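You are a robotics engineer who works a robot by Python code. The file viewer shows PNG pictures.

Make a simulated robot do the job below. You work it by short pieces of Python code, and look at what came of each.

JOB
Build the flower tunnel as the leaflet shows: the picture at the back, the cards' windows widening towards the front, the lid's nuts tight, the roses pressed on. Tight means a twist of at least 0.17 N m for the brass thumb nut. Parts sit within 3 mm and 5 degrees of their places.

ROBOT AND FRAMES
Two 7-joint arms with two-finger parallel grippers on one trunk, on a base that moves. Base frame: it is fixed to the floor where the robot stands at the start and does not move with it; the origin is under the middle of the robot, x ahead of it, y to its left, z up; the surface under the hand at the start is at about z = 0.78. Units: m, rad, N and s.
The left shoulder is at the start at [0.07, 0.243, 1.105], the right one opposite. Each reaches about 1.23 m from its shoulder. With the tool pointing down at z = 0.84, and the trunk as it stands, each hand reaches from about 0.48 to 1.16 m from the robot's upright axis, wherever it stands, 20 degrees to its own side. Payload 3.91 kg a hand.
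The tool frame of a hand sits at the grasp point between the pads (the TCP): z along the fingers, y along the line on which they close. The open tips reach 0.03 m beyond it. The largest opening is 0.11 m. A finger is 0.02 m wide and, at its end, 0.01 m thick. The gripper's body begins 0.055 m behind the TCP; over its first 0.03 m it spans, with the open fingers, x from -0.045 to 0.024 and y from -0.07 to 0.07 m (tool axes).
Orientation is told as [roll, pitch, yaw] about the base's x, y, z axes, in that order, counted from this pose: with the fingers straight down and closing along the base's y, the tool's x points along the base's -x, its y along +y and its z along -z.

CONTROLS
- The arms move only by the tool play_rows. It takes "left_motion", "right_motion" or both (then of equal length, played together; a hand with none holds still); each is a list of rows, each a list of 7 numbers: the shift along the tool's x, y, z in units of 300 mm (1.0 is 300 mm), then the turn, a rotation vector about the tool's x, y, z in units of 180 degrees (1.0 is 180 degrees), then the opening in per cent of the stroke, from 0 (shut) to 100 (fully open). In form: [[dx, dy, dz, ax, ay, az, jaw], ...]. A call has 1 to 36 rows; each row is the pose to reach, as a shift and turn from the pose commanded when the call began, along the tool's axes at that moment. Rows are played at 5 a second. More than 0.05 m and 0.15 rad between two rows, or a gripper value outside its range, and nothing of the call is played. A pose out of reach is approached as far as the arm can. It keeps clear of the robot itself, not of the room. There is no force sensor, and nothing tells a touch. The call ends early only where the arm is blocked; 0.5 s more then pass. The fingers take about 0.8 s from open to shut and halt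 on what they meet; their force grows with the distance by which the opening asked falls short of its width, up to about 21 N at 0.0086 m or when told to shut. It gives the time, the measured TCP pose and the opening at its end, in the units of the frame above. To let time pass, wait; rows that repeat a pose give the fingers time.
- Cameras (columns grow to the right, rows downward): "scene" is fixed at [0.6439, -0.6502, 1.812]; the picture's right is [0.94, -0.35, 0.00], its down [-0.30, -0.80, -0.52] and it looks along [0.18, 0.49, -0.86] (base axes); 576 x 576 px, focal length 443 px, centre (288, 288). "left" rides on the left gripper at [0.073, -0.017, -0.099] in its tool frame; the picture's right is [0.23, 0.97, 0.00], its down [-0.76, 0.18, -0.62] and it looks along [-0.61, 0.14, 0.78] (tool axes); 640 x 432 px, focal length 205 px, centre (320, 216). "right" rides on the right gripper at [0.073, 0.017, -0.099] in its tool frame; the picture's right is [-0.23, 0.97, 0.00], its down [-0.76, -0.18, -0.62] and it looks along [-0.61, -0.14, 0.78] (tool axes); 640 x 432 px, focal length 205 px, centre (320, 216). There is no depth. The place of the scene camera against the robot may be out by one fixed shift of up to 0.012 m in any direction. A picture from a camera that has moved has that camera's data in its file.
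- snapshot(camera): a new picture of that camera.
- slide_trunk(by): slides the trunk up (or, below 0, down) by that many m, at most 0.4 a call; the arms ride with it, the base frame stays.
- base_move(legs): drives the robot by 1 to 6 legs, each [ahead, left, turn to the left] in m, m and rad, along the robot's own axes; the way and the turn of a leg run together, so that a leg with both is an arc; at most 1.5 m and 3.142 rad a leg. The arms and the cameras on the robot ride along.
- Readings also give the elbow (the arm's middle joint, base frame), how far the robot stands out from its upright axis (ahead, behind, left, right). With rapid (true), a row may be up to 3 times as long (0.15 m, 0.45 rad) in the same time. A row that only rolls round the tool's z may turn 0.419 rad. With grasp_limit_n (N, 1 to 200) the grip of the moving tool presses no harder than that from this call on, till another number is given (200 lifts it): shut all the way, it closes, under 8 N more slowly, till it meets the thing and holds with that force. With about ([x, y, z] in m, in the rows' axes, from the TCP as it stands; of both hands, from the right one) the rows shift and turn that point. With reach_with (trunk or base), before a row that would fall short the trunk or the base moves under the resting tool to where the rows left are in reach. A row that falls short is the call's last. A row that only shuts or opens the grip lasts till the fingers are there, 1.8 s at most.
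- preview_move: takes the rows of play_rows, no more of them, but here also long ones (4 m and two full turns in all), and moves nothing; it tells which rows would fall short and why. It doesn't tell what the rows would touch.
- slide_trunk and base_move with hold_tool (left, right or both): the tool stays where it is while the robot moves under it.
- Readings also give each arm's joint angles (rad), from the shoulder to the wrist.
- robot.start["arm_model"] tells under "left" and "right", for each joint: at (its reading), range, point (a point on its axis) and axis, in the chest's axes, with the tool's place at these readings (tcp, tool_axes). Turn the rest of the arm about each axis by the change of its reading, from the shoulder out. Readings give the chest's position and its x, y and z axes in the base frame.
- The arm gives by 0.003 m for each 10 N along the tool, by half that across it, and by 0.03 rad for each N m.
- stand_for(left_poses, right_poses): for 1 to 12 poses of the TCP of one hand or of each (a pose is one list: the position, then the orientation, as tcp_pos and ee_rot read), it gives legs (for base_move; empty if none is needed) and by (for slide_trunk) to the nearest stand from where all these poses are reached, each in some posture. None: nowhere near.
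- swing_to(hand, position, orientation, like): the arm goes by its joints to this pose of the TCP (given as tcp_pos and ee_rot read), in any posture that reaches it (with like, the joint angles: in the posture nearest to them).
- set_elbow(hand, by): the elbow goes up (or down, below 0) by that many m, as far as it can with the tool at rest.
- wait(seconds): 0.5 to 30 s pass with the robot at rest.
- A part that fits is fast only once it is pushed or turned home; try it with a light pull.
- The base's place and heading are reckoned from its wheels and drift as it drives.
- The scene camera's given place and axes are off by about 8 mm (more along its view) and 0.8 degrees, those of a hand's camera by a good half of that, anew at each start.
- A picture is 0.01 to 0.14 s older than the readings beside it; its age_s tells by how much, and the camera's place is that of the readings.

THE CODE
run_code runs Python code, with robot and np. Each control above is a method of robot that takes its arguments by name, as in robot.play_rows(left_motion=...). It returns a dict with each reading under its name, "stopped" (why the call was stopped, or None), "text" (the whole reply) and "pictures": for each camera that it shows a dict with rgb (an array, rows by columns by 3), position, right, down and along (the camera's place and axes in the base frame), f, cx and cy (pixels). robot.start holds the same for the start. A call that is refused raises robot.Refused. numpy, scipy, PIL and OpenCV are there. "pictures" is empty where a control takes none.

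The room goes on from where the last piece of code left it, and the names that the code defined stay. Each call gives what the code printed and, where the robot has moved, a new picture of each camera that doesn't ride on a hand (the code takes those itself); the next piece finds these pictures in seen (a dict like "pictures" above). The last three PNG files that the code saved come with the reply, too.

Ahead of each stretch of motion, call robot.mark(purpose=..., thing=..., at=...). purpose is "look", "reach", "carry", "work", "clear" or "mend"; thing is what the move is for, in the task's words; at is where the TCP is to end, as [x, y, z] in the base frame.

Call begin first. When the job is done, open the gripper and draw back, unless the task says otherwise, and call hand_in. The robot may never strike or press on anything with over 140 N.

Request:
begin()

```text
The code runs in /workdir/runs/start0.
time_s: 0.0
left_tcp_pos: [0.8463, 0.2611, 1.1611]
left_ee_rot: [0.001, 0.001, 0.0]
left_finger_gap: 0.1101
left_joint angles: [1.723, 0.731, -1.312, 1.518, -1.477, 1.929, -2.323]
left_elbow: [0.4907, 0.577, 1.1784]
right_tcp_pos: [0.6739, -0.3931, 1.1222]
right_ee_rot: [0.001, 0.0, 0.0]
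right_finger_gap: 0.1099
right_joint angles: [-0.426, 2.246, 0.504, 1.946, 2.133, -1.337, 0.623]
right_elbow: [0.2444, -0.6507, 1.4106]
trunk travel left (down, up): [-0.55, 0.39]
robot x, y, heading: [0.0007, -0.0009, 0.005]
stands out: [0.912, 0.27, 0.669, 0.755]
chest position: [0.0099, -0.0013, 1.1042]
chest axes: [[1.0, 0.0, -0.0091], [0.0, 1.0, 0.0008], [0.0091, -0.0008, 1.0]]
at 0 s; pictures: scene
```

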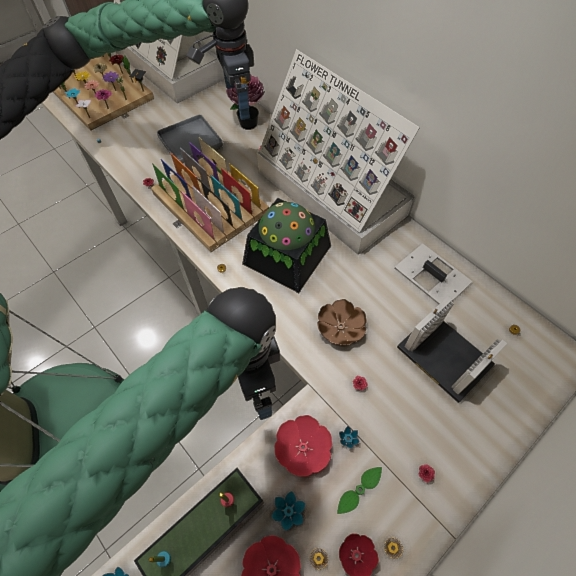

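```python
from PIL import Image
import json
print({k:(v if k not in('pictures',) else list(v.keys())) for k,v in robot.start.items()})
def save(p,name,scale=1,crop=None):
    im=Image.fromarray(np.asarray(p['rgb']).astype(np.uint8))
    if crop: im=im.crop(crop)
    if scale!=1: im=im.resize((int(im.width*scale),int(im.height*scale)),Image.LANCZOS)
    im.save(name)
P0={}
for c in ['scene','left','right']:
    r=robot.snapshot(camera=c)
    P0[c]=r['pictures'][c]
    print(c,{k:v for k,v in P0[c].items() if k!='rgb'})
save(P0['scene'],'s.png',2)
save(P0['left'],'l.png',2)
save(P0['right'],'r.png',2)
```

```text
{'stopped': None, 'text': 'time_s: 0.0\nleft_tcp_pos: [0.8463, 0.2611, 1.1611]\nleft_ee_rot: [0.001, 0.001, 0.0]\nleft_finger_gap: 0.1101\nleft_joint angles: [1.723, 0.731, -1.312, 1.518, -1.477, 1.929, -2.323]\nleft_elbow: [0.4907, 0.577, 1.1784]\nright_tcp_pos: [0.6739, -0.3931, 1.1222]\nright_ee_rot: [0.001, 0.0, 0.0]\nright_finger_gap: 0.1099\nright_joint angles: [-0.426, 2.246, 0.504, 1.946, 2.133, -1.337, 0.623]\nright_elbow: [0.2444, -0.6507, 1.4106]\ntrunk travel left (down, up): [-0.55, 0.39]\nrobot x, y, heading: [0.0007, -0.0009, 0.005]\nstands out: [0.912, 0.27, 0.669, 0.755]\nchest position: [0.0099, -0.0013, 1.1042]\nchest axes: [[1.0, 0.0, -0.0091], [0.0, 1.0, 0.0008], [0.0091, -0.0008, 1.0]]', 'time_s': 0.0, 'left_tcp_pos': [0.8463, 0.2611, 1.1611], 'left_ee_rot': [0.001, 0.001, 0.0], 'left_finger_gap': 0.1101, 'left_joint angles': [1.723, 0.731, -1.312, 1.518, -1.477, 1.929, -2.323], 'left_elbow': [0.4907, 0.577, 1.1784], 'right_tcp_pos': [0.6739, -0.3931, 1.1222], 'right_ee_rot': [0.001, 0.0, 0.0], 'right_finger_gap': 0.1099, 'right_joint angles': [-0.426, 2.246, 0.504, 1.946, 2.133, -1.337, 0.623], 'right_elbow': [0.2444, -0.6507, 1.4106], 'trunk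 travel left (down, up)': [-0.55, 0.39], 'robot x, y, heading': [0.0007, -0.0009, 0.005], 'stands out': [0.912, 0.27, 0.669, 0.755], 'chest position': [0.0099, -0.0013, 1.1042], 'chest axes': [[1.0, 0.0, -0.0091], [0.0, 1.0, 0.0008], [0.0091, -0.0008, 1.0]], 'pictures': ['scene', 'right', 'left'], 'arm_model': {'left': {'at': [1.72351, 0.73147, -1.31301, 1.51809, -1.4762, 1.92911, -2.32373], 'range': [[-1.15192, 2.96706], [-0.40143, 2.56563], [-2.56563, 2.56563], [0.03491, 2.51327], [-2.86234, 2.86234], [-2.00713, 2.00713], [-3.00197, 3.00197]], 'point': [[0.0599, 0.1568, 0.0012], [0.0599, 0.2434, 0.0011], [0.1791, 0.3518, 0.0205], [0.4793, 0.578, 0.0788], [0.6066, 0.4951, 0.1404], [0.822, 0.2632, 0.2632], [0.8229, 0.2632, 0.2083]], 'axis': [[0.0, -1.0, 0.0008], [-0.161, 0.0008, 0.9869], [-0.7344, -0.6681, -0.1193], [0.3238, -0.1904, -0.9268], [-0.6343, 0.6831, -0.362], [0.7295, 0.6839, 0.0123], [-0.0173, 0.0004, 0.9999]], 'slides': [False, False, False, False, False, False, False], 'tcp': [0.8252, 0.2631, 0.0733], 'tool_axes': [[-0.9999, -0.0001, -0.0173], [-0.0001, 1.0, -0.0004], [0.0173, -0.0004, -0.9999]]}, 'right': {'at': [-0.42499, 2.24554, 0.50475, 1.94657, 2.13262, -1.33727, 0.62221], 'range': [[-1.15192, 2.96706], [-0.40143, 2.56563], [-2.56563, 2.56563], [0.03491, 2.51327], [-2.86234, 2.86234], [-2.00713, 2.00713], [-3.00197, 3.00197]], 'point': [[0.0599, -0.155, 0.0014], [0.0599, -0.2416, 0.0015], [0.1009, -0.3682, 0.0943], [0.2318, -0.6524, 0.3106], [0.3804, -0.5846, 0.2954], [0.6499, -0.392, 0.2214], [0.6509, -0.392, 0.1664]], 'axis': [[0.0, -1.0, 0.0008], [-0.9147, 0.0003, 0.4041], [0.2524, -0.7804, 0.5721], [-0.1662, 0.5475, 0.8201], [0.7941, 0.5674, -0.2179], [0.5834, -0.8121, 0.0109], [0.0176, -0.0008, -0.9998]], 'slides': [False, False, False, False, False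, False, False], 'tcp': [0.6533, -0.3921, 0.0315], 'tool_axes': [[-0.9998, -0.0007, -0.0176], [-0.0007, 1.0, -0.0008], [0.0176, -0.0008, -0.9998]]}}}
scene {'position': array([ 0.6439, -0.6502,  1.812 ]), 'right': array([ 0.938 , -0.3466,  0.    ]), 'down': array([-0.2965, -0.8024, -0.5179]), 'along': array([ 0.1795,  0.4858, -0.8554]), 'f': 443.2, 'cx': 288.0, 'cy': 288.0, 'age_s': 0.036}
left {'position': array([0.7739, 0.2446, 1.2612]), 'right': array([-0.2274,  0.9738,  0.0017]), 'down': array([0.762 , 0.1769, 0.623 ]), 'along': array([ 0.6064,  0.1429, -0.7823]), 'f': 205.0, 'cx': 320.0, 'cy': 216.0, 'age_s': 0.019}
right {'position': array([ 0.5997, -0.3767,  1.2213]), 'right': array([0.2276, 0.9737, 0.0019]), 'down': array([ 0.762 , -0.1794,  0.6223]), 'along': array([ 0.6062, -0.1402, -0.7829]), 'f': 205.0, 'cx': 320.0, 'cy': 216.0, 'age_s': 0.038}
at 0 s; pictures: s.png, l.png, r.png
```

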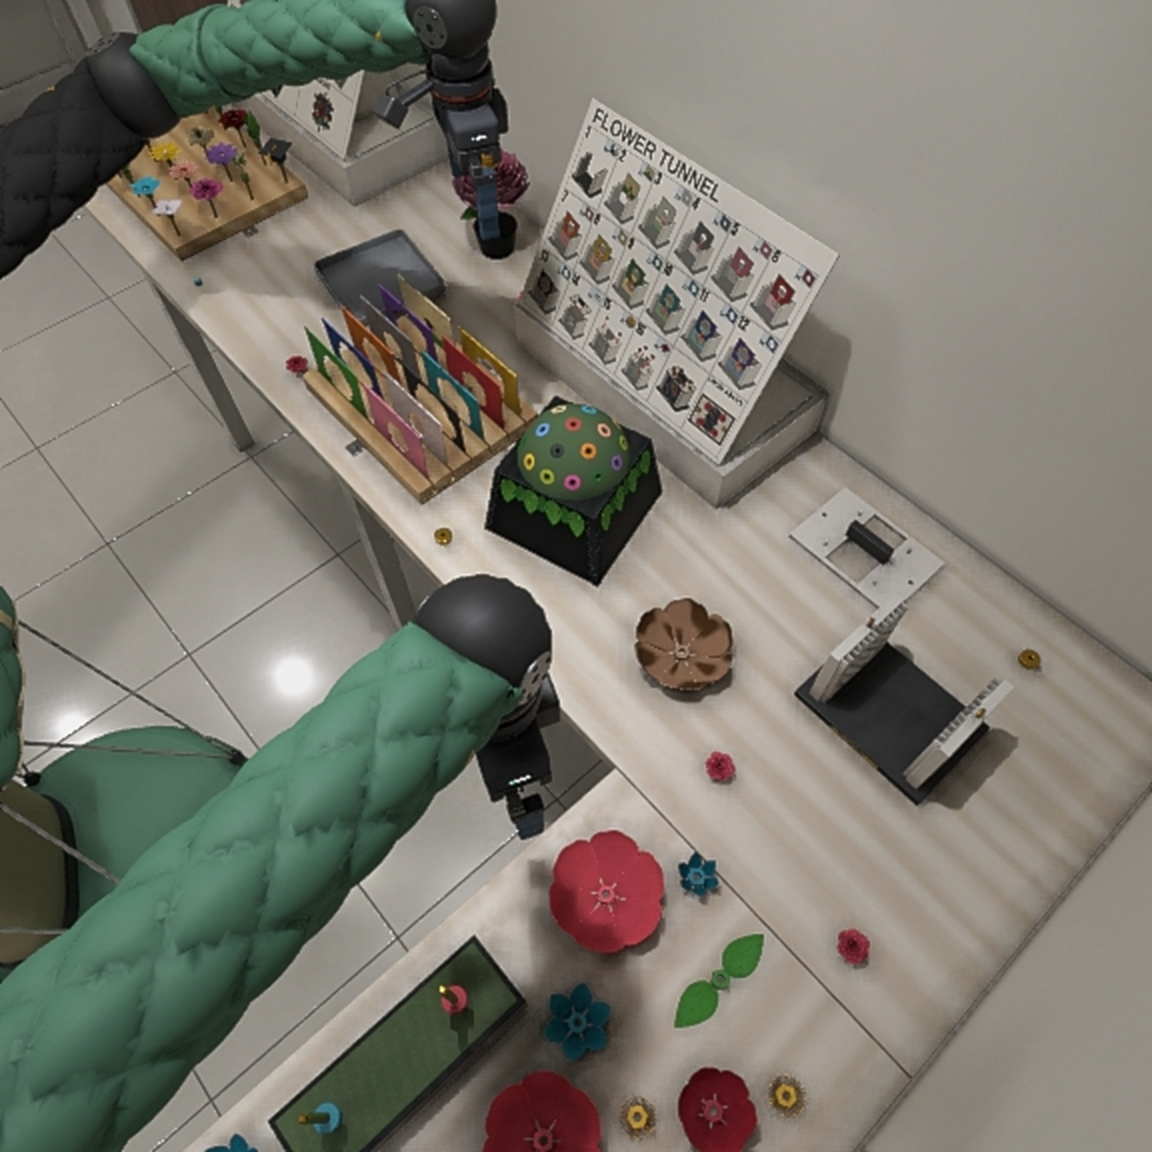

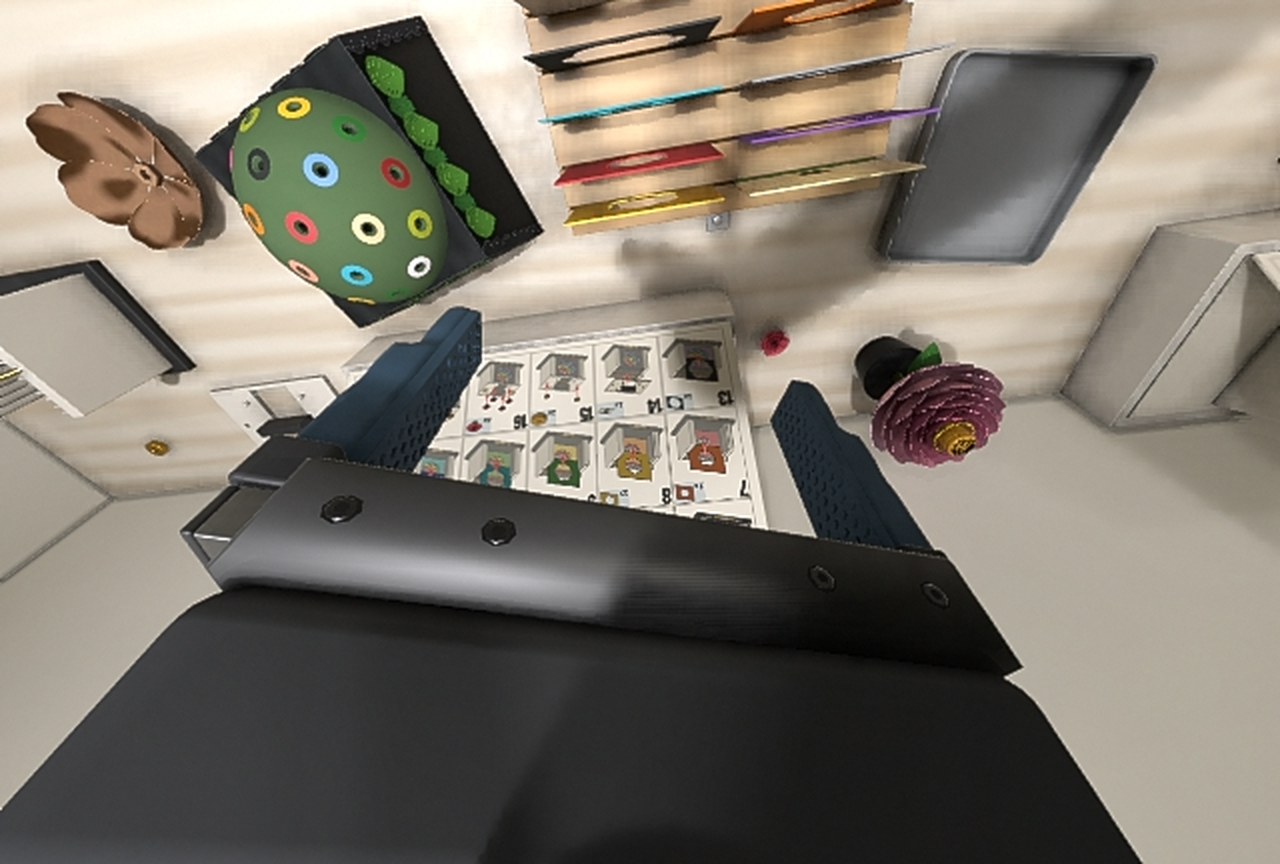

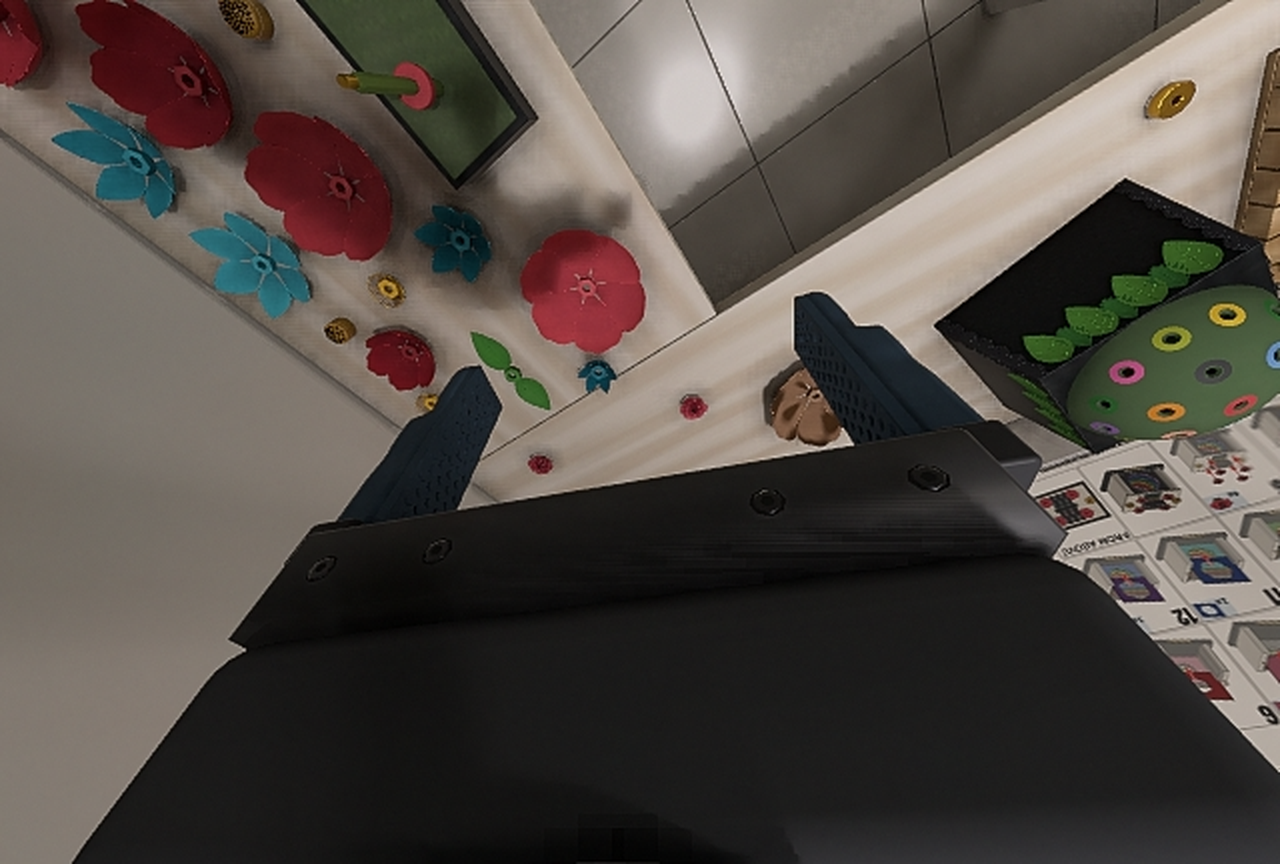

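```python
save(P0['scene'],'a.png',7,(250,40,430,240))
save(P0['scene'],'b.png',9,(135,120,275,260))
save(P0['scene'],'c.png',7,(380,230,540,420))
```

```text
at 0 s; pictures: a.png, b.png, c.png
```

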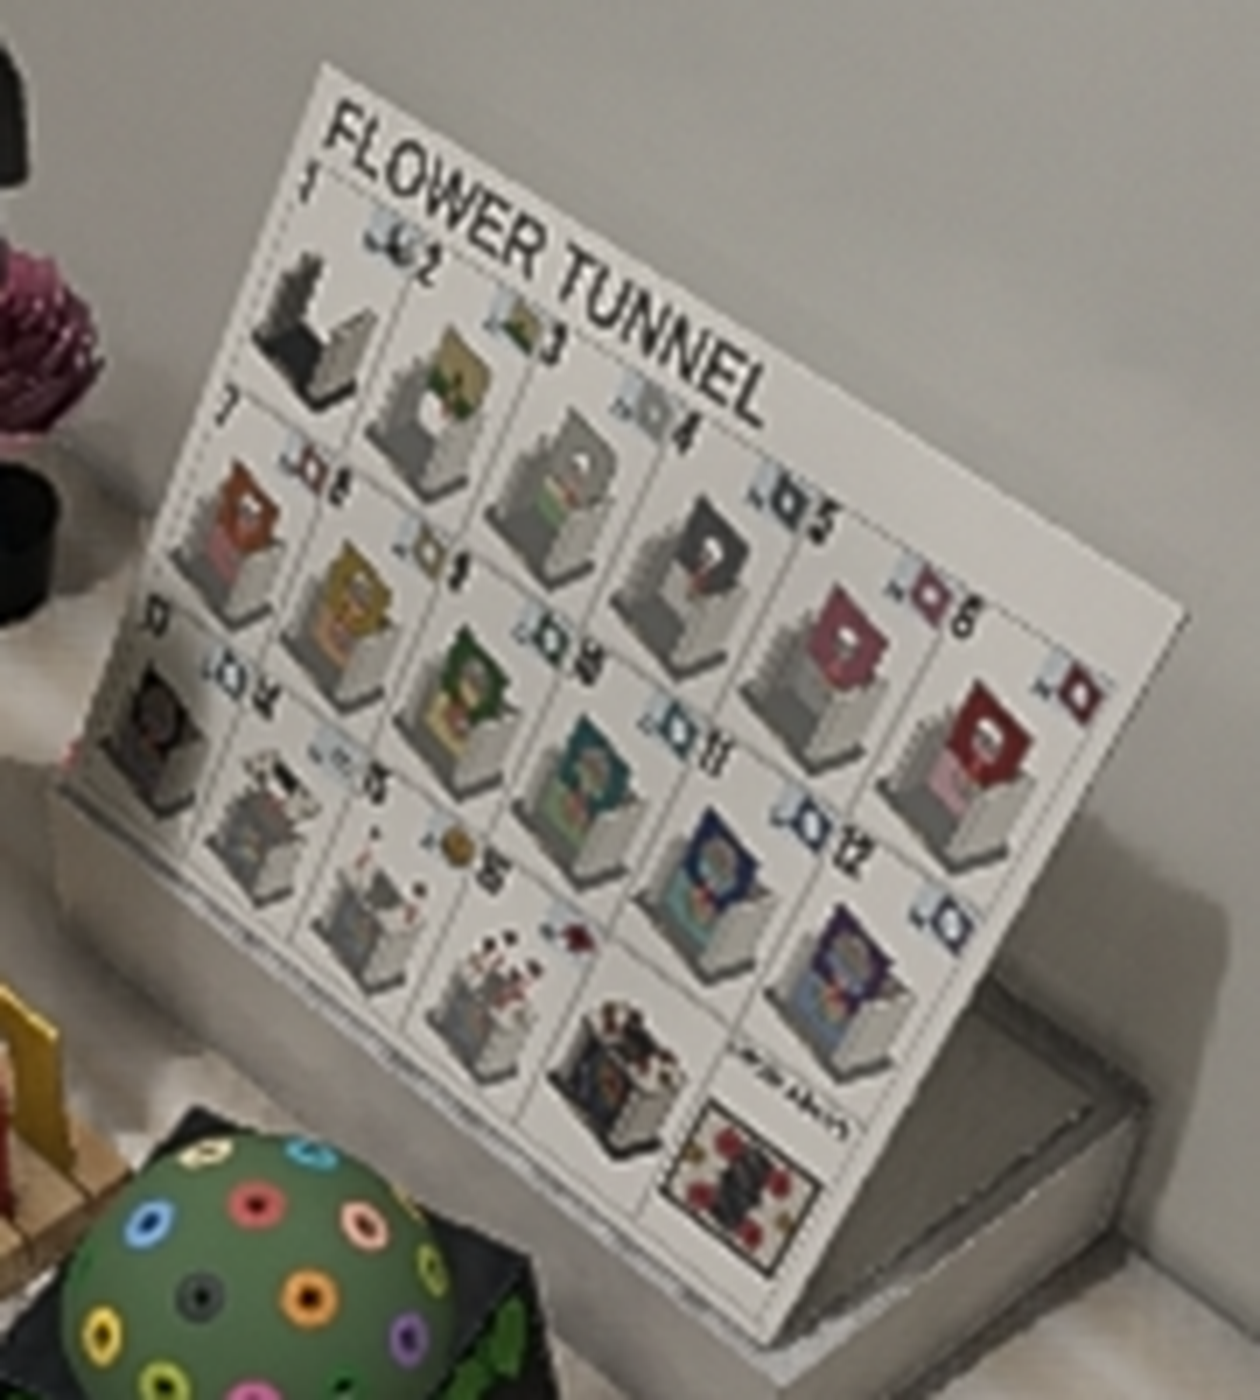

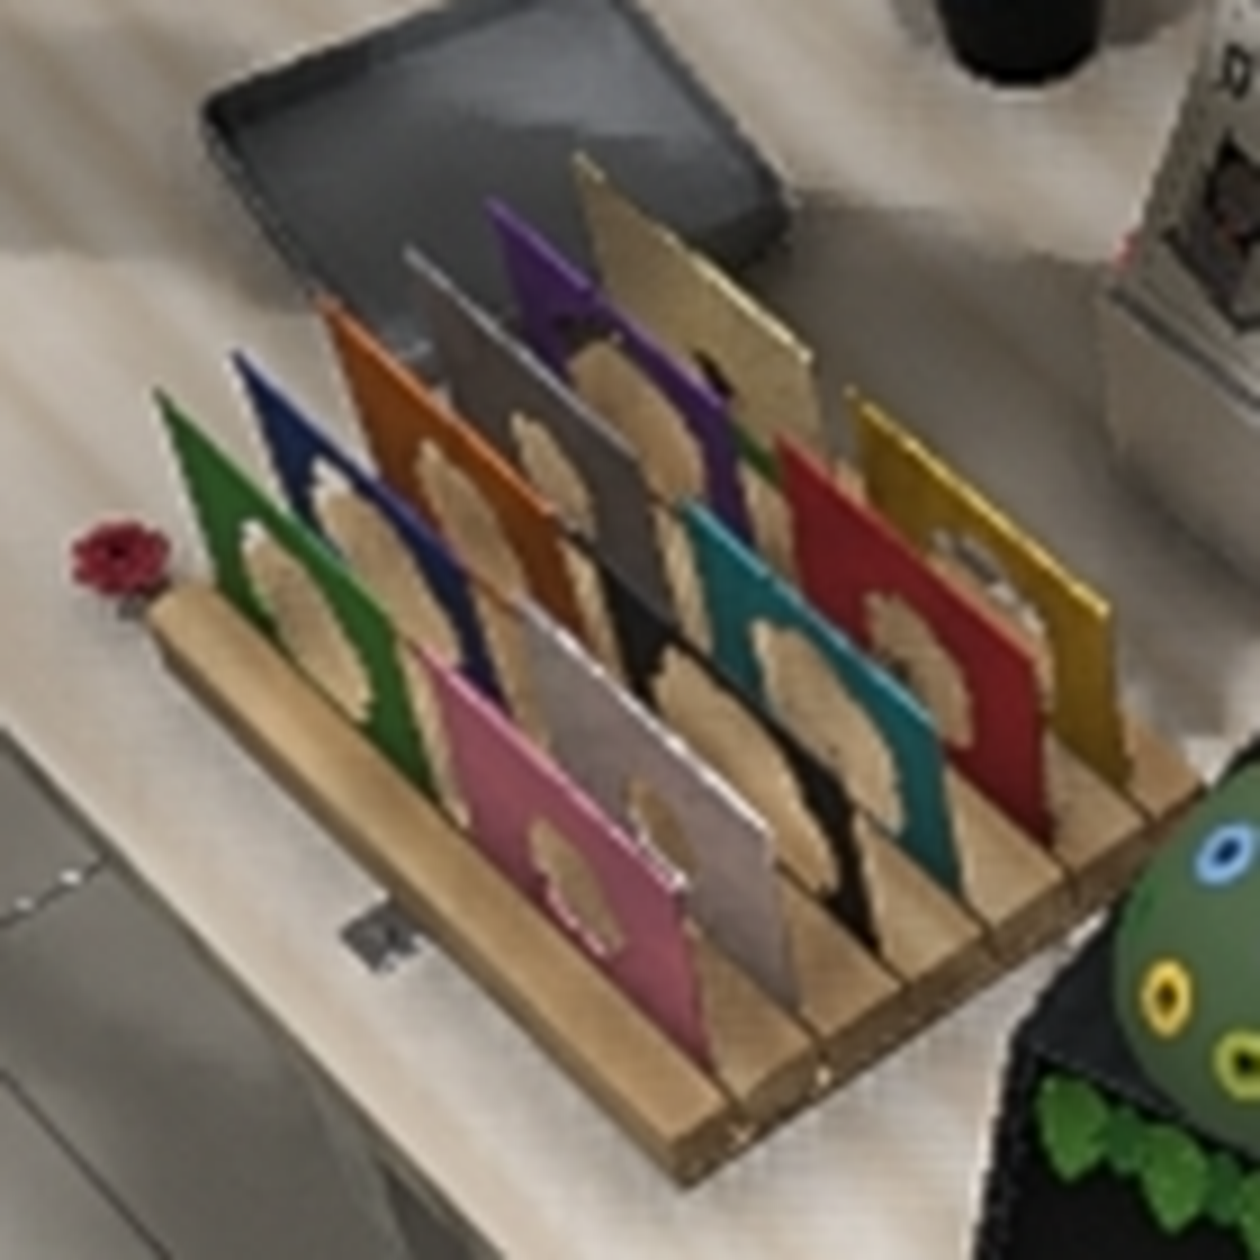

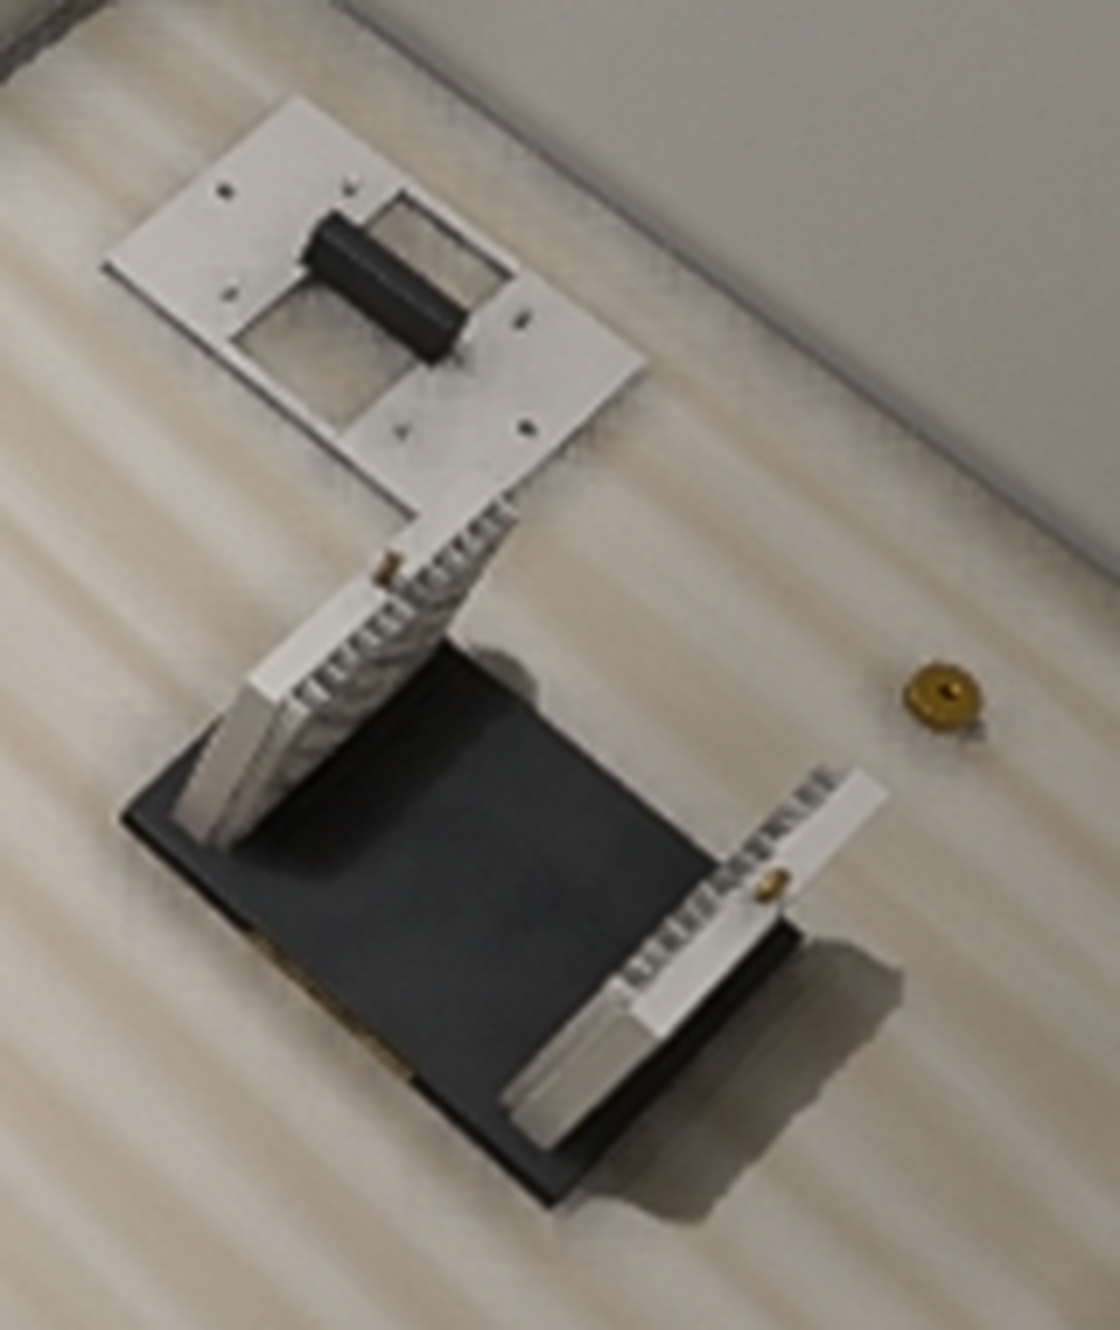

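```python
import cv2
from scipy.spatial.transform import Rotation as Rot
def ray(p,u,v):
    d=np.array(p['along'])+np.array(p['right'])*(u-p['cx'])/p['f']+np.array(p['down'])*(v-p['cy'])/p['f']
    return np.array(p['position']),d/np.linalg.norm(d)
def onz(p,u,v,z):
    o,d=ray(p,u,v); return o+d*(z-o[2])/d[2]
def proj(p,X):
    X=np.asarray(X,float)-np.array(p['position'])
    z=X@np.array(p['along'])
    return np.stack([p['cx']+p['f']*(X@np.array(p['right']))/z,p['cy']+p['f']*(X@np.array(p['down']))/z],-1)
def ortho(p,z,x0,x1,y0,y1,res,name=None,grid=0.1):
    # image up = +x, image left = +y
    xs=np.arange(x1,x0,-res); ys=np.arange(y1,y0,-res)
    X,Y=np.meshgrid(xs,ys,indexing='ij')
    W=np.stack([X,Y,np.full_like(X,z)],-1)
    uv=proj(p,W).astype(np.float32)-0.5
    im=cv2.remap(np.asarray(p['rgb']).astype(np.uint8),uv[...,0],uv[...,1],cv2.INTER_CUBIC)
    if grid:
        for gx in np.arange(np.ceil(x0/grid)*grid,x1,grid):
            r=int(round((x1-gx)/res)); cv2.line(im,(0,r),(im.shape[1],r),(0,255,255),1); cv2.putText(im,'%.2f'%gx,(2,r-2),0,0.45,(255,0,0),1)
        for gy in np.arange(np.ceil(y0/grid)*grid,y1,grid):
            c=int(round((y1-gy)/res)); cv2.line(im,(c,0),(c,im.shape[0]),(0,255,255),1); cv2.putText(im,'%.2f'%gy,(c+2,12),0,0.45,(255,0,0),1)
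    if name: Image.fromarray(im).save(name)
    return im
ortho(P0['scene'],0.78,0.2,1.6,-0.9,0.9,0.00125,'o.png')
S=P0['scene']
for n,(u,v) in dict(nut1=(221.5,268),nut2=(514.5,329.5),rose1=(148.5,182),rose2=(360,383),rose3=(426.5,473),lidc=(433.5,274)).items():
    print(n,onz(S,u,v,0.795))
print('rose4',onz(P0['left'],775/2,343/2,0.795))
print('nut2',onz(P0['left'],156/2,448/2,0.795))
print('nut1',onz(P0['right'],1172/2,100/2,0.795),'r2',onz(P0['right'],693/2,406/2,0.795),'r3',onz(P0['right'],540/2,464/2,0.795))
```

```text
nut1 [0.70762851 0.05142607 0.795     ]
nut2 [ 1.35397816 -0.38744417  0.795     ]
rose1 [0.58157934 0.44363833 0.795     ]
rose2 [ 0.9262738  -0.37922236  0.795     ]
rose3 [ 0.97499107 -0.60981665  0.795     ]
lidc [ 1.24607803 -0.16856057  0.795     ]
rose4 [0.96003627 0.46074596 0.795     ]
nut2 [ 1.32879203 -0.36867547  0.795     ]
nut1 [0.69412815 0.04434223 0.795     ] r2 [ 0.90423778 -0.37823222  0.795     ] r3 [ 0.95369274 -0.60394385  0.795     ]
at 0 s; pictures: o.png
```

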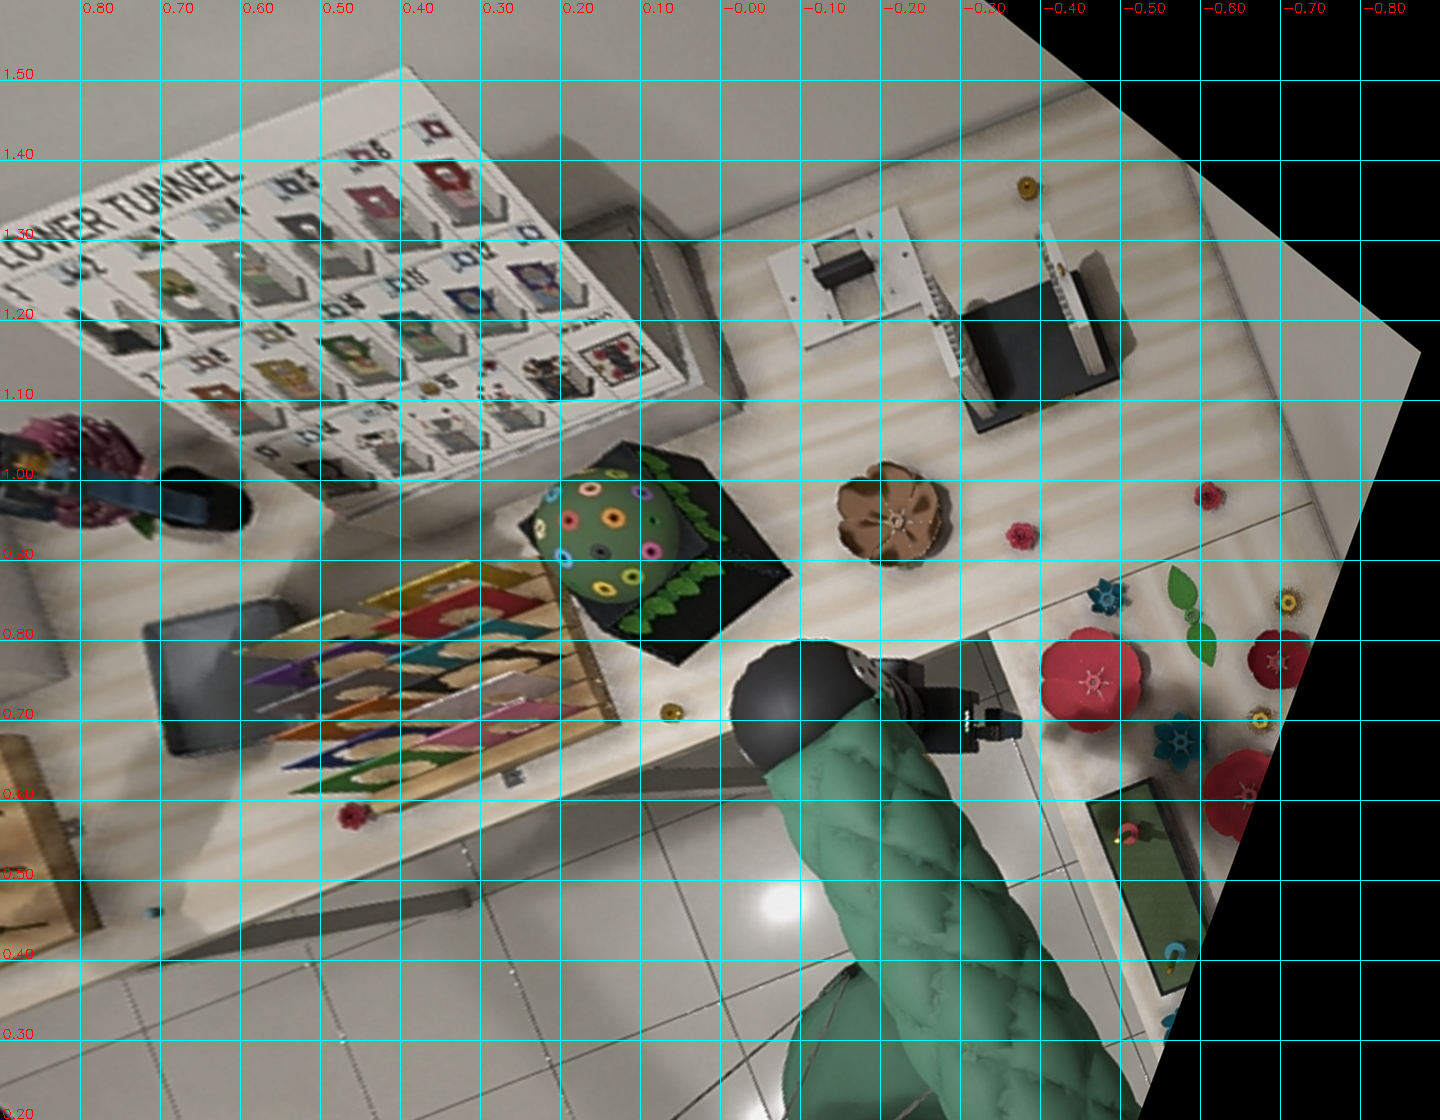

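```python
R0=np.diag([-1.,1,-1])
def rpy2R(r): return Rot.from_euler('xyz',r).as_matrix()@R0
def R2rpy(R): return Rot.from_matrix(R@R0.T).as_euler('xyz')
def Ryaw(y): return rpy2R([0,0,y])
for z in (0,0.15,0.3): print(z,[onz(S,u,v,z).round(3) for u,v in [(122,380),(90,367),(60,364),(30,380)]])
print('legs',onz(S,123,224,0),onz(S,203,318,0))
# leaflet corners / dome via two views
def tri(obs):
    A=np.zeros((3,3));b=np.zeros(3)
    for p,u,v in obs:
        o,d=ray(p,u,v);M=np.eye(3)-np.outer(d,d);A+=M;b+=M@o
    X=np.linalg.solve(A,b)
    return X,[np.round(proj(p,X)-[u,v],1) for p,u,v in obs]
L=P0['left'];Rr=P0['right']
print('dome red',tri([(S,286.5,212),(L,151,113.5),(Rr,620,203)]))
print('nut2',tri([(S,514.5,329.5),(L,78,224)]))
print('nut1',tri([(S,221.5,268),(Rr,586,50)]))
print('rose2',tri([(S,360,383),(Rr,346.5,203)]))
print('purple L corner',tri([(S,135+487/9,120+200/9),(L,470,55)]))
print('teal R corner',tri([(S,135+930/9,120+720/9),(L,270.5,61)]))
print('red R corner',tri([(S,135+1035/9,120+660/9),(L,278,92)]))
print('leaflet bl',tri([(S,250+62/7,40+790/7),(L,366,160)]))
yawc=np.radians(-69)
poses=[[0.83,0.41,0.9,0,0,yawc],[0.64,0.38,0.9,0,0,yawc],[0.68,0.25,0.9,0,0,yawc],[1.19,-0.35,0.92,0,0,yawc],[1.34,-0.38,0.81,0,0,0],[0.96,0.46,0.81,0,0,0],[0.58,0.44,0.81,0,0,0],[0.7,0.05,0.81,0,0,0],[0.96,-0.61,0.81,0,0,0],[0.75,0.33,1.08,0,0,yawc]]
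print(robot.stand_for(right_poses=poses)['text'])
```

```text
0 [array([0.205, 0.195, 0.   ]), array([0.085, 0.301, 0.   ]), array([-0.035,  0.36 ,  0.   ]), array([-0.162,  0.33 ,  0.   ])]
0.15 [array([0.241, 0.125, 0.15 ]), array([0.131, 0.222, 0.15 ]), array([0.021, 0.277, 0.15 ]), array([-0.095,  0.249,  0.15 ])]
0.3 [array([0.277, 0.055, 0.3  ]), array([0.177, 0.144, 0.3  ]), array([0.077, 0.193, 0.3  ]), array([-0.028,  0.168,  0.3  ])]
legs [3.49346025e-01 1.04595462e+00 2.22044605e-16] [0.60225319 0.36310311 0.        ]
dome red (array([0.88990343, 0.04051989, 0.9600465 ]), [array([-2. ,  1.7]), array([1.9, 2.3]), array([0.4, 2.6])])
nut2 (array([ 1.35305753, -0.38745955,  0.78378823]), [array([-2.2,  2. ]), array([0.3, 2.4])])
nut1 (array([0.70683126, 0.0833713 , 0.75250083]), [array([-1.4, -0.4]), array([-3. ,  2.7])])
rose2 (array([ 0.93304979, -0.37435162,  0.75990006]), [array([-0.3,  2.1]), array([1.6, 0.8])])
purple L corner (array([0.73162145, 0.44320513, 0.90741685]), [array([-0.7, -0.2]), array([-1.5,  1.5])])
teal R corner (array([0.80193446, 0.17903446, 0.89967264]), [array([-1.2,  0.3]), array([-0.5,  2.9])])
red R corner (array([0.83874811, 0.19292573, 0.8973153 ]), [array([-1.5,  0.5]), array([-0.5,  3.3])])
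leaflet bl (array([0.92470133, 0.37776797, 0.85851815]), [array([-1. ,  0.7]), array([-0.4,  1.8])])
legs: [[0.375, -0.075, 0.0], [0.0, 0.0, 0.262]]
by: 0.0
at 0 s; pictures: scene
```

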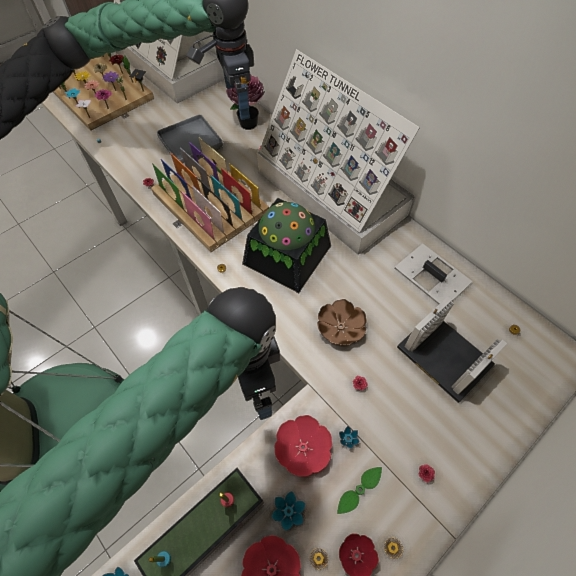

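```python
from scipy.spatial.transform import Slerp
AM=robot.start['arm_model']
def fk(hand,q,st):
    m=AM[hand]; T=np.eye(4); pts=[]
    for i in range(7):
        a=np.array(m['axis'][i]);a=a/np.linalg.norm(a);p=np.array(m['point'][i])
        pts.append((T@np.r_[p,1])[:3])
        R=Rot.from_rotvec(a*(q[i]-m['at'][i])).as_matrix()
        Ti=np.eye(4);Ti[:3,:3]=R;Ti[:3,3]=p-R@p;T=T@Ti
    tcp=(T@np.r_[m['tcp'],1])[:3];Rt=T[:3,:3]@np.array(m['tool_axes']).T
    C=np.array(st['chest axes']).T;c=np.array(st['chest position'])
    return C@tcp+c,C@Rt,[C@p+c for p in pts]
print(fk('right',robot.start['right_joint angles'],robot.start))
ST=dict(robot.start)
CMD={h:[np.array(ST[h+'_tcp_pos']),Ryaw(0),100.] for h in('left','right')}
LOG=[]
def upd(r):
    global ST
    ST={k:v for k,v in r.items() if k not in('pictures',)}
    LOG.append(ST)
    return r
def meas(h='right'): return np.array(ST[h+'_tcp_pos']),rpy2R(ST[h+'_ee_rot'])
def rows_from(h,poses):
    p0,Rc,_=CMD[h]; out=[]
    for p,R,j in poses:
        out.append([float(x) for x in np.r_[Rc.T@(p-p0)/0.3,Rot.from_matrix(Rc.T@R).as_rotvec()/np.pi,np.clip(j,0,100)]])
    return out
def path(h,wps,v=0.23,w=0.68,blend=0.05,acc=0.6,vend=None,start=None,nrows=None):
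    """wps: list of (pos,R or None,jaw or None[,speed of the leg]). Rounded corners, eased ends; poses at 5 Hz."""
    p0,Rc,j0=start or CMD[h]
    P=[np.array(p0,float)];Rs=[Rc];J=[j0];V=[]
    for wp in wps:
        P.append(np.array(wp[0],float));Rs.append(Rs[-1] if wp[1] is None else wp[1]);J.append(J[-1] if wp[2] is None else wp[2]);V.append(wp[3] if len(wp)>3 else v)
    n=len(P)-1
    Ls=[max(np.linalg.norm(P[i+1]-P[i]),Rot.from_matrix(Rs[i].T@Rs[i+1]).magnitude()*v/w,1e-5) for i in range(n)]
    cs=np.r_[0,np.cumsum(Ls)]
    bl=blend if isinstance(blend,(list,tuple)) else [blend]*(n-1)
    sl=Slerp(cs,Rot.from_matrix(np.array(Rs)))
    N=1500;s=np.linspace(0,cs[-1],N)
    X=np.stack([np.interp(s,cs,[p[k] for p in P]) for k in range(3)],1)
    for i in range(1,n):
        b=min(bl[i-1],Ls[i-1]*(0.5 if i>1 else 0.95),Ls[i]*(0.5 if i<n-1 else 0.95))
        if b<=0: continue
        m=(s>cs[i]-b)&(s<cs[i]+b);t=((s[m]-cs[i]+b)/(2*b))[:,None]
        A=P[i]+(P[i-1]-P[i])*b/Ls[i-1];B=P[i]+(P[i+1]-P[i])*b/Ls[i]
        X[m]=(1-t)**2*A+2*t*(1-t)*P[i]+t**2*B
    vm=np.array(V)[np.clip(np.searchsorted(cs,s,side='right')-1,0,n-1)].astype(float)
    ds=s[1]-s[0];vm[0]=min(vm[0],0.04);vm[-1]=min(vm[-1],vend or 0.02)
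    for i in range(1,N): vm[i]=min(vm[i],np.sqrt(vm[i-1]**2+2*acc*ds))
    for i in range(N-2,-1,-1): vm[i]=min(vm[i],np.sqrt(vm[i+1]**2+2*acc*0.6*ds))
    t=np.r_[0,np.cumsum(ds/(0.5*(vm[1:]+vm[:-1])))]
    k=nrows or max(1,int(np.ceil(t[-1]/0.2)))
    sk=np.clip(np.interp(np.arange(1,k+1)*t[-1]/k,t,s),0,cs[-1])
    Rk=sl(sk).as_matrix()
    return [(np.array([np.interp(x,s,X[:,c]) for c in range(3)]),Rk[i],float(np.interp(x,cs,J))) for i,x in enumerate(sk)]
def play(h,poses,**kw):
    for i in range(0,len(poses),36):
        ch=poses[i:i+36]
        r=upd(robot.play_rows(**{h+'_motion':rows_from(h,ch)},**kw))
        CMD[h]=[ch[-1][0].copy(),ch[-1][1].copy(),ch[-1][2]]
        if r['stopped']:
            print('STOPPED',r['stopped'],r['text']);return r
    return r
def prev(h,poses):
    idx=np.unique(np.linspace(0,len(poses)-1,min(36,len(poses))).round().astype(int))
    return robot.preview_move(**{h+'_motion':rows_from(h,[poses[i] for i in idx])})['text']
def rep(h='right'):
    p,R=meas(h)
    print('t',ST['time_s'],h,p,ST[h+'_ee_rot'],'gap',ST[h+'_finger_gap'],'err mm',((p-CMD[h][0])*1000).round(1),'mrad',(Rot.from_matrix(R@CMD[h][1].T).as_rotvec()*1000).round(1),'q',ST[h+'_joint angles'],'elb',ST[h+'_elbow'])
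PICS=[]
def snap(c='right',tag=''):
    r=robot.snapshot(camera=c);p=dict(r['pictures'][c]);p['cam']=c;p['tag']=tag
    if c!='scene':
        p['tcp']=np.array(r.get(c+'_tcp_pos',ST[c+'_tcp_pos']));p['R']=rpy2R(r.get(c+'_ee_rot',ST[c+'_ee_rot']));p['gap']=r.get(c+'_finger_gap',ST[c+'_finger_gap'])
    p['id']=len(PICS);PICS.append(p);return p
pk=path('left',[([0.62,0.58,1.12],Ryaw(0.35),100),([0.30,0.70,1.08],Ryaw(0.8),100)],blend=0.2)
print(len(pk),prev('left',pk))
print(robot.snapshot(camera='right').keys())
```

```text
(array([ 0.66370048, -0.39363492,  1.12874031]), array([[-9.99970070e-01,  8.72616763e-04,  7.22197025e-03],
       [ 8.93366268e-04,  1.00000050e+00, -7.02580290e-05],
       [-7.22259145e-03, -5.14297473e-05, -9.99970860e-01]]), [array([ 0.06981274, -0.15630112,  1.10493091]), array([ 0.06981368, -0.2429012 ,  1.10496163]), array([ 0.11177547, -0.3695288 ,  1.19729799]), array([ 0.24491924, -0.65380178,  1.41214137]), array([ 0.3934074 , -0.58610304,  1.39541736]), array([ 0.66227161, -0.39367346,  1.31867332]), array([ 0.66270074, -0.39363334,  1.26366362])])
19 every row is in reach
dict_keys(['stopped', 'text', 'taken', 'pictures'])
at 0 s; pictures: scene
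```

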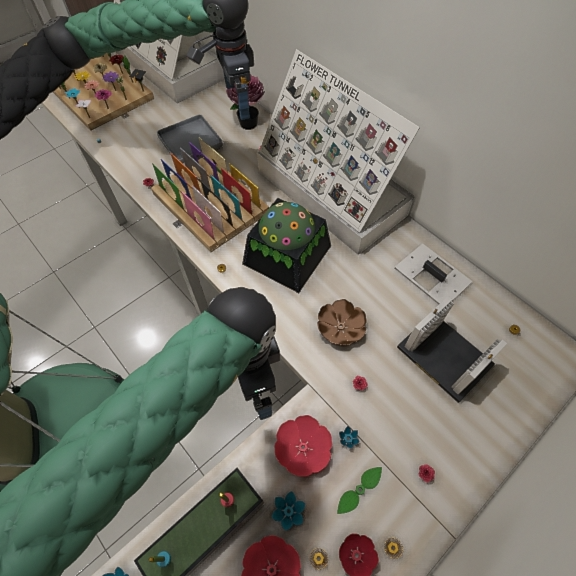

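```python
pk=path('left',[([0.30,0.70,1.09],Ryaw(0.7),100)])
print(prev('left',pk))
robot.mark(purpose='clear',thing='left hand, out of the way of the cards and the leaflet',at=[0.30,0.70,1.09])
r=play('left',pk);rep('left');rep('right')
def inbase(p,yaw,b):
    c,s=np.cos(-b[2]),np.sin(-b[2]);d=np.array(p[:2])-b[:2]
    return np.array([c*d[0]-s*d[1],s*d[0]+c*d[1],p[2]]),Ryaw(yaw-b[2])
b=np.array([0.29,-0.04,0.25])
for yc in (-69,111):
    y=np.radians(yc)
    w=[([0.83,0.41,1.06],y),([0.83,0.41,0.91],y),([0.83,0.41,1.06],y),([1.19,-0.35,1.06],y),([1.19,-0.35,0.93],y),([0.64,0.38,1.06],y),([0.64,0.38,0.91],y)]
    ps=[inbase(p,yy,b)+(50,) for p,yy in w]
    print(yc,robot.preview_move(right_motion=rows_from('right',ps))['text'])
```

```text
every row is in reach
t 4.7 left [0.2978 0.7031 1.0907] [-0.004, 0.004, 0.699] gap 0.1101 err mm [-2.2  3.1  0.7] mrad [-5.6  0.5 -1. ] q [1.457, 2.136, -1.117, 2.194, -1.302, 1.819, -2.335] elb [-0.1896, 0.7211, 1.1476]
t 4.7 right [ 0.6744 -0.3918  1.1227] [0.001, 0.002, 0.002] gap 0.1099 err mm [0.5 1.3 0.5] mrad [1. 2. 2.] q [-0.438, 2.255, 0.504, 1.932, 2.14, -1.333, 0.613] elb [0.2487, -0.6512, 1.4153]
-69 right hand would fall short: row 1, 2, 3, 4, 6, 7 (row 1: joint 1, 2 at its end (1 is at the shoulder); short by 0.335 m and 0.698 rad; another posture of the arm reaches the last pose; with reach_with the robot looks for a place from which the rows are in reach)
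111 right hand would fall short: row 1, 2, 3, 4, 6, 7 (row 1: joint 1, 2 at its end (1 is at the shoulder); short by 0.335 m and 0.803 rad; another posture of the arm reaches the last pose; with reach_with the robot looks for a place from which the rows are in reach)
at 5 s; pictures: scene
```

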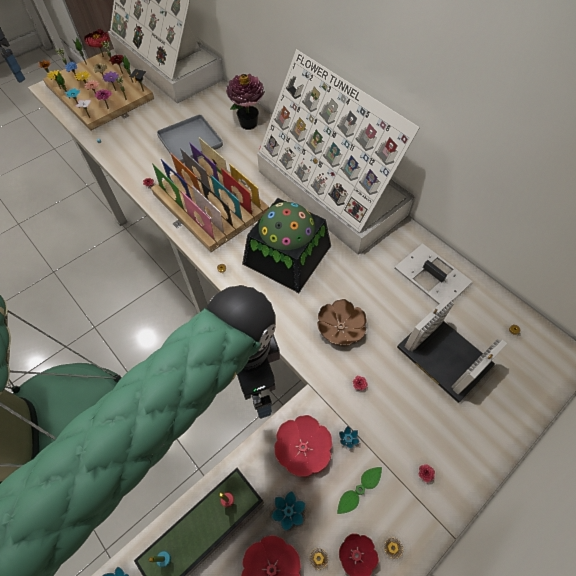

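```python
from scipy.optimize import least_squares
RNG=np.array(AM['right']['range'])
def chest(b,dz=0):
    c,s=np.cos(b[2]),np.sin(b[2])
    return {'chest axes':[[c,s,0],[-s,c,0],[0,0,1]],'chest position':[b[0]+0.02*c,b[1]+0.02*s,1.097+dz]}
def ik(hand,p,R,q0,st,wreg=0.002,ez=None):
    def f(q):
        t,Rt,pts=fk(hand,q,st)
        r=[t-p,0.3*Rot.from_matrix(Rt@R.T).as_rotvec(),wreg*(q-q0)]
        if ez is not None: r.append([0.3*(pts[3][2]-ez)])
        return np.concatenate(r)
    s=least_squares(f,np.clip(q0,RNG[:,0]+1e-3,RNG[:,1]-1e-3),bounds=(RNG[:,0],RNG[:,1]))
    t,Rt,pts=fk(hand,s.x,st)
    return s.x,np.linalg.norm(t-p)+0.3*Rot.from_matrix(Rt@R.T).magnitude(),pts
rng=np.random.default_rng(0)
st=chest(b)
for yc in(-69,111):
  sols=[]
  for k in range(40):
    q0=rng.uniform(RNG[:,0],RNG[:,1])
    q,e,pts=ik('right',np.array([0.83,0.41,1.04]),Ryaw(np.radians(yc)),q0,st,ez=1.25,wreg=1e-4)
    if e<0.003 and not any(np.abs(q-s).max()<0.2 for s in sols):
        sols.append(q);print(yc,q.round(2),pts[3].round(2))
```

```text
-69 [ 1.85 -0.01 -1.63  1.57 -1.28  1.51 -0.12] [ 0.92 -0.08  1.25]
111 [ 1.85 -0.01 -1.63  1.57  1.86 -1.51 -0.12] [ 0.92 -0.08  1.25]
at 5 s; pictures: none, as the robot has not moved
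```

```python
keys=dict(rackBL=([0.83,0.41,1.04],1),rackFL=([0.64,0.38,0.91],1),rackFLh=([0.64,0.38,1.05],1),rackFR=([0.68,0.25,0.91],1),mid=([0.95,0.0,1.1],1),frame=([1.19,-0.35,1.06],1),frameL=([1.11,-0.39,0.92],1),nut2=([1.34,-0.38,0.81],1),rose4=([0.96,0.46,0.81],1),rose1=([0.58,0.44,0.81],1),nut1=([0.7,0.06,0.81],1),rose2=([0.92,-0.38,0.81],1),rose3=([0.96,-0.61,0.81],1))
for bb,dz in [([0.29,-0.04,0.25],0),([0.29,-0.04,0.4],0),([0.27,0.0,0.36],0.1)]:
    st=chest(np.array(bb),dz);print(bb,dz)
    for k,(p,_) in keys.items():
        q,e,pts=ik('right',np.array(p),Ryaw(np.radians(-69)),np.array([1.85,0.3,-1.6,1.57,-1.28,1.51,-0.12]),st,ez=1.22,wreg=1e-3)
        print('  ',k,q.round(2),round(e,3),pts[3].round(2))
```

```text
[0.29, -0.04, 0.25] 0
   rackBL [ 1.79 -0.01 -1.56  1.57 -1.34  1.57 -0.1 ] 0.0 [ 0.93 -0.08  1.22]
   rackFL [ 1.8  -0.12 -1.73  1.89 -1.4   1.32  0.28] 0.0 [ 0.9  -0.03  1.22]
   rackFLh [ 1.78 -0.09 -1.46  1.86 -1.33  1.59  0.28] 0.0 [ 0.91 -0.04  1.22]
   rackFR [ 1.8   0.13 -1.75  2.14 -1.45  1.32  0.29] 0.0 [ 0.95 -0.16  1.22]
   mid [ 1.85  0.77 -1.53  2.03 -1.27  1.69 -0.4 ] 0.0 [ 0.9  -0.49  1.22]
   frame [ 2.06  1.09 -1.98  1.58 -1.35  1.61 -1.24] 0.0 [ 0.79 -0.64  1.22]
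   frameL [ 2.28  1.2  -2.44  1.82 -1.38  1.33 -1.2 ] 0.0 [ 0.73 -0.69  1.22]
   nut2 [ 1.92  0.73 -2.57  1.1  -0.92  1.08 -1.62] 0.0 [ 0.9  -0.49  1.21]
   rose4 [ 1.84 -0.23 -2.19  1.21 -1.02  1.08 -0.47] 0.0 [0.88 0.02 1.22]
   rose1 [ 1.83 -0.34 -1.92  1.77 -1.38  1.1   0.33] 0.0 [0.84 0.07 1.22]
   nut1 [ 1.84  0.41 -2.08  2.44 -1.71  1.12  0.31] 0.0 [ 0.95 -0.31  1.22]
   rose2 [ 2.3   1.46 -2.57  2.23 -1.68  1.34 -0.94] 0.016 [ 0.64 -0.75  1.13]
   rose3 [ 0.36  1.84 -0.79  1.94 -1.47  1.11 -1.49] 0.0 [ 0.54 -0.77  1.22]
[0.29, -0.04, 0.4] 0
   rackBL [ 1.79  0.16 -1.58  1.67 -1.34  1.57 -0.03] 0.0 [ 0.96 -0.07  1.22]
   rackFL [ 1.8   0.03 -1.76  1.97 -1.41  1.32  0.36] 0.0 [ 0.94 -0.01  1.22]
   rackFLh [ 1.78  0.06 -1.47  1.93 -1.33  1.59  0.35] 0.0 [ 0.94 -0.02  1.22]
   rackFR [ 1.81  0.28 -1.78  2.22 -1.46  1.32  0.37] 0.0 [ 0.98 -0.13  1.22]
   mid [ 1.93  0.96 -1.6   2.11 -1.25  1.69 -0.36] 0.0 [ 0.92 -0.49  1.22]
   frame [ 2.4   1.27 -2.33  1.66 -1.34  1.61 -1.23] 0.0 [ 0.79 -0.64  1.22]
   frameL [ 2.51  1.46 -2.57  1.87 -1.5   1.52 -1.18] 0.014 [ 0.73 -0.7   1.14]
   nut2 [ 2.    0.98 -2.57  1.2  -1.08  1.11 -1.56] 0.001 [ 0.9  -0.52  1.21]
   rose4 [ 1.83 -0.02 -2.16  1.34 -1.13  1.08 -0.37] 0.0 [0.93 0.01 1.22]
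   rose1 [ 1.82 -0.2  -1.94  1.84 -1.42  1.1   0.42] 0.0 [0.87 0.1  1.22]
   nut1 [ 1.86  0.55 -2.14  2.51 -1.75  1.13  0.39] 0.003 [ 0.98 -0.29  1.22]
   rose2 [ 0.43  1.85 -0.84  2.3  -1.63  1.12 -0.97] 0.0 [ 0.64 -0.73  1.22]
   rose3 [ 0.87  1.98 -1.33  1.97 -1.48  1.11 -1.53] 0.0 [ 0.53 -0.75  1.22]
[0.27, 0.0, 0.36] 0.1
   rackBL [ 1.6   0.2  -1.55  1.74 -1.53  1.59 -0.04] 0.0 [ 0.96 -0.07  1.22]
   rackFL [ 1.62  0.06 -1.81  2.01 -1.62  1.33  0.36] 0.0 [ 0.94 -0.01  1.22]
   rackFLh [ 1.6   0.09 -1.52  2.02 -1.51  1.61  0.35] 0.0 [ 0.94 -0.02  1.22]
   rackFR [ 1.62  0.32 -1.84  2.24 -1.68  1.34  0.35] 0.0 [ 0.97 -0.14  1.22]
   mid [ 1.61  1.   -1.44  2.14 -1.45  1.7  -0.42] 0.0 [ 0.89 -0.49  1.22]
   frame [ 1.7   1.32 -1.65  1.6  -1.53  1.63 -1.29] 0.0 [ 0.77 -0.62  1.22]
   frameL [ 2.02  1.45 -2.25  1.78 -1.56  1.35 -1.27] 0.0 [ 0.71 -0.66  1.22]
   nut2 [ 1.7   0.93 -2.34  1.   -1.1   1.08 -1.67] 0.0 [ 0.9  -0.47  1.22]
   rose4 [ 1.64  0.02 -2.08  1.32 -1.35  1.1  -0.35] 0.0 [0.93 0.01 1.22]
   rose1 [ 1.63 -0.17 -2.01  1.85 -1.63  1.12  0.44] 0.0 [0.88 0.1  1.22]
   nut1 [ 1.66  0.62 -2.21  2.45 -2.    1.15  0.33] 0.0 [ 0.96 -0.31  1.22]
   rose2 [ 0.82  1.68 -1.32  2.15 -1.79  1.13 -1.04] 0.0 [ 0.61 -0.71  1.22]
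   rose3 [ 1.28  1.82 -1.75  1.81 -1.61  1.12 -1.58] 0.0 [ 0.53 -0.73  1.22]
at 5 s; pictures: none, as the robot has not moved
```

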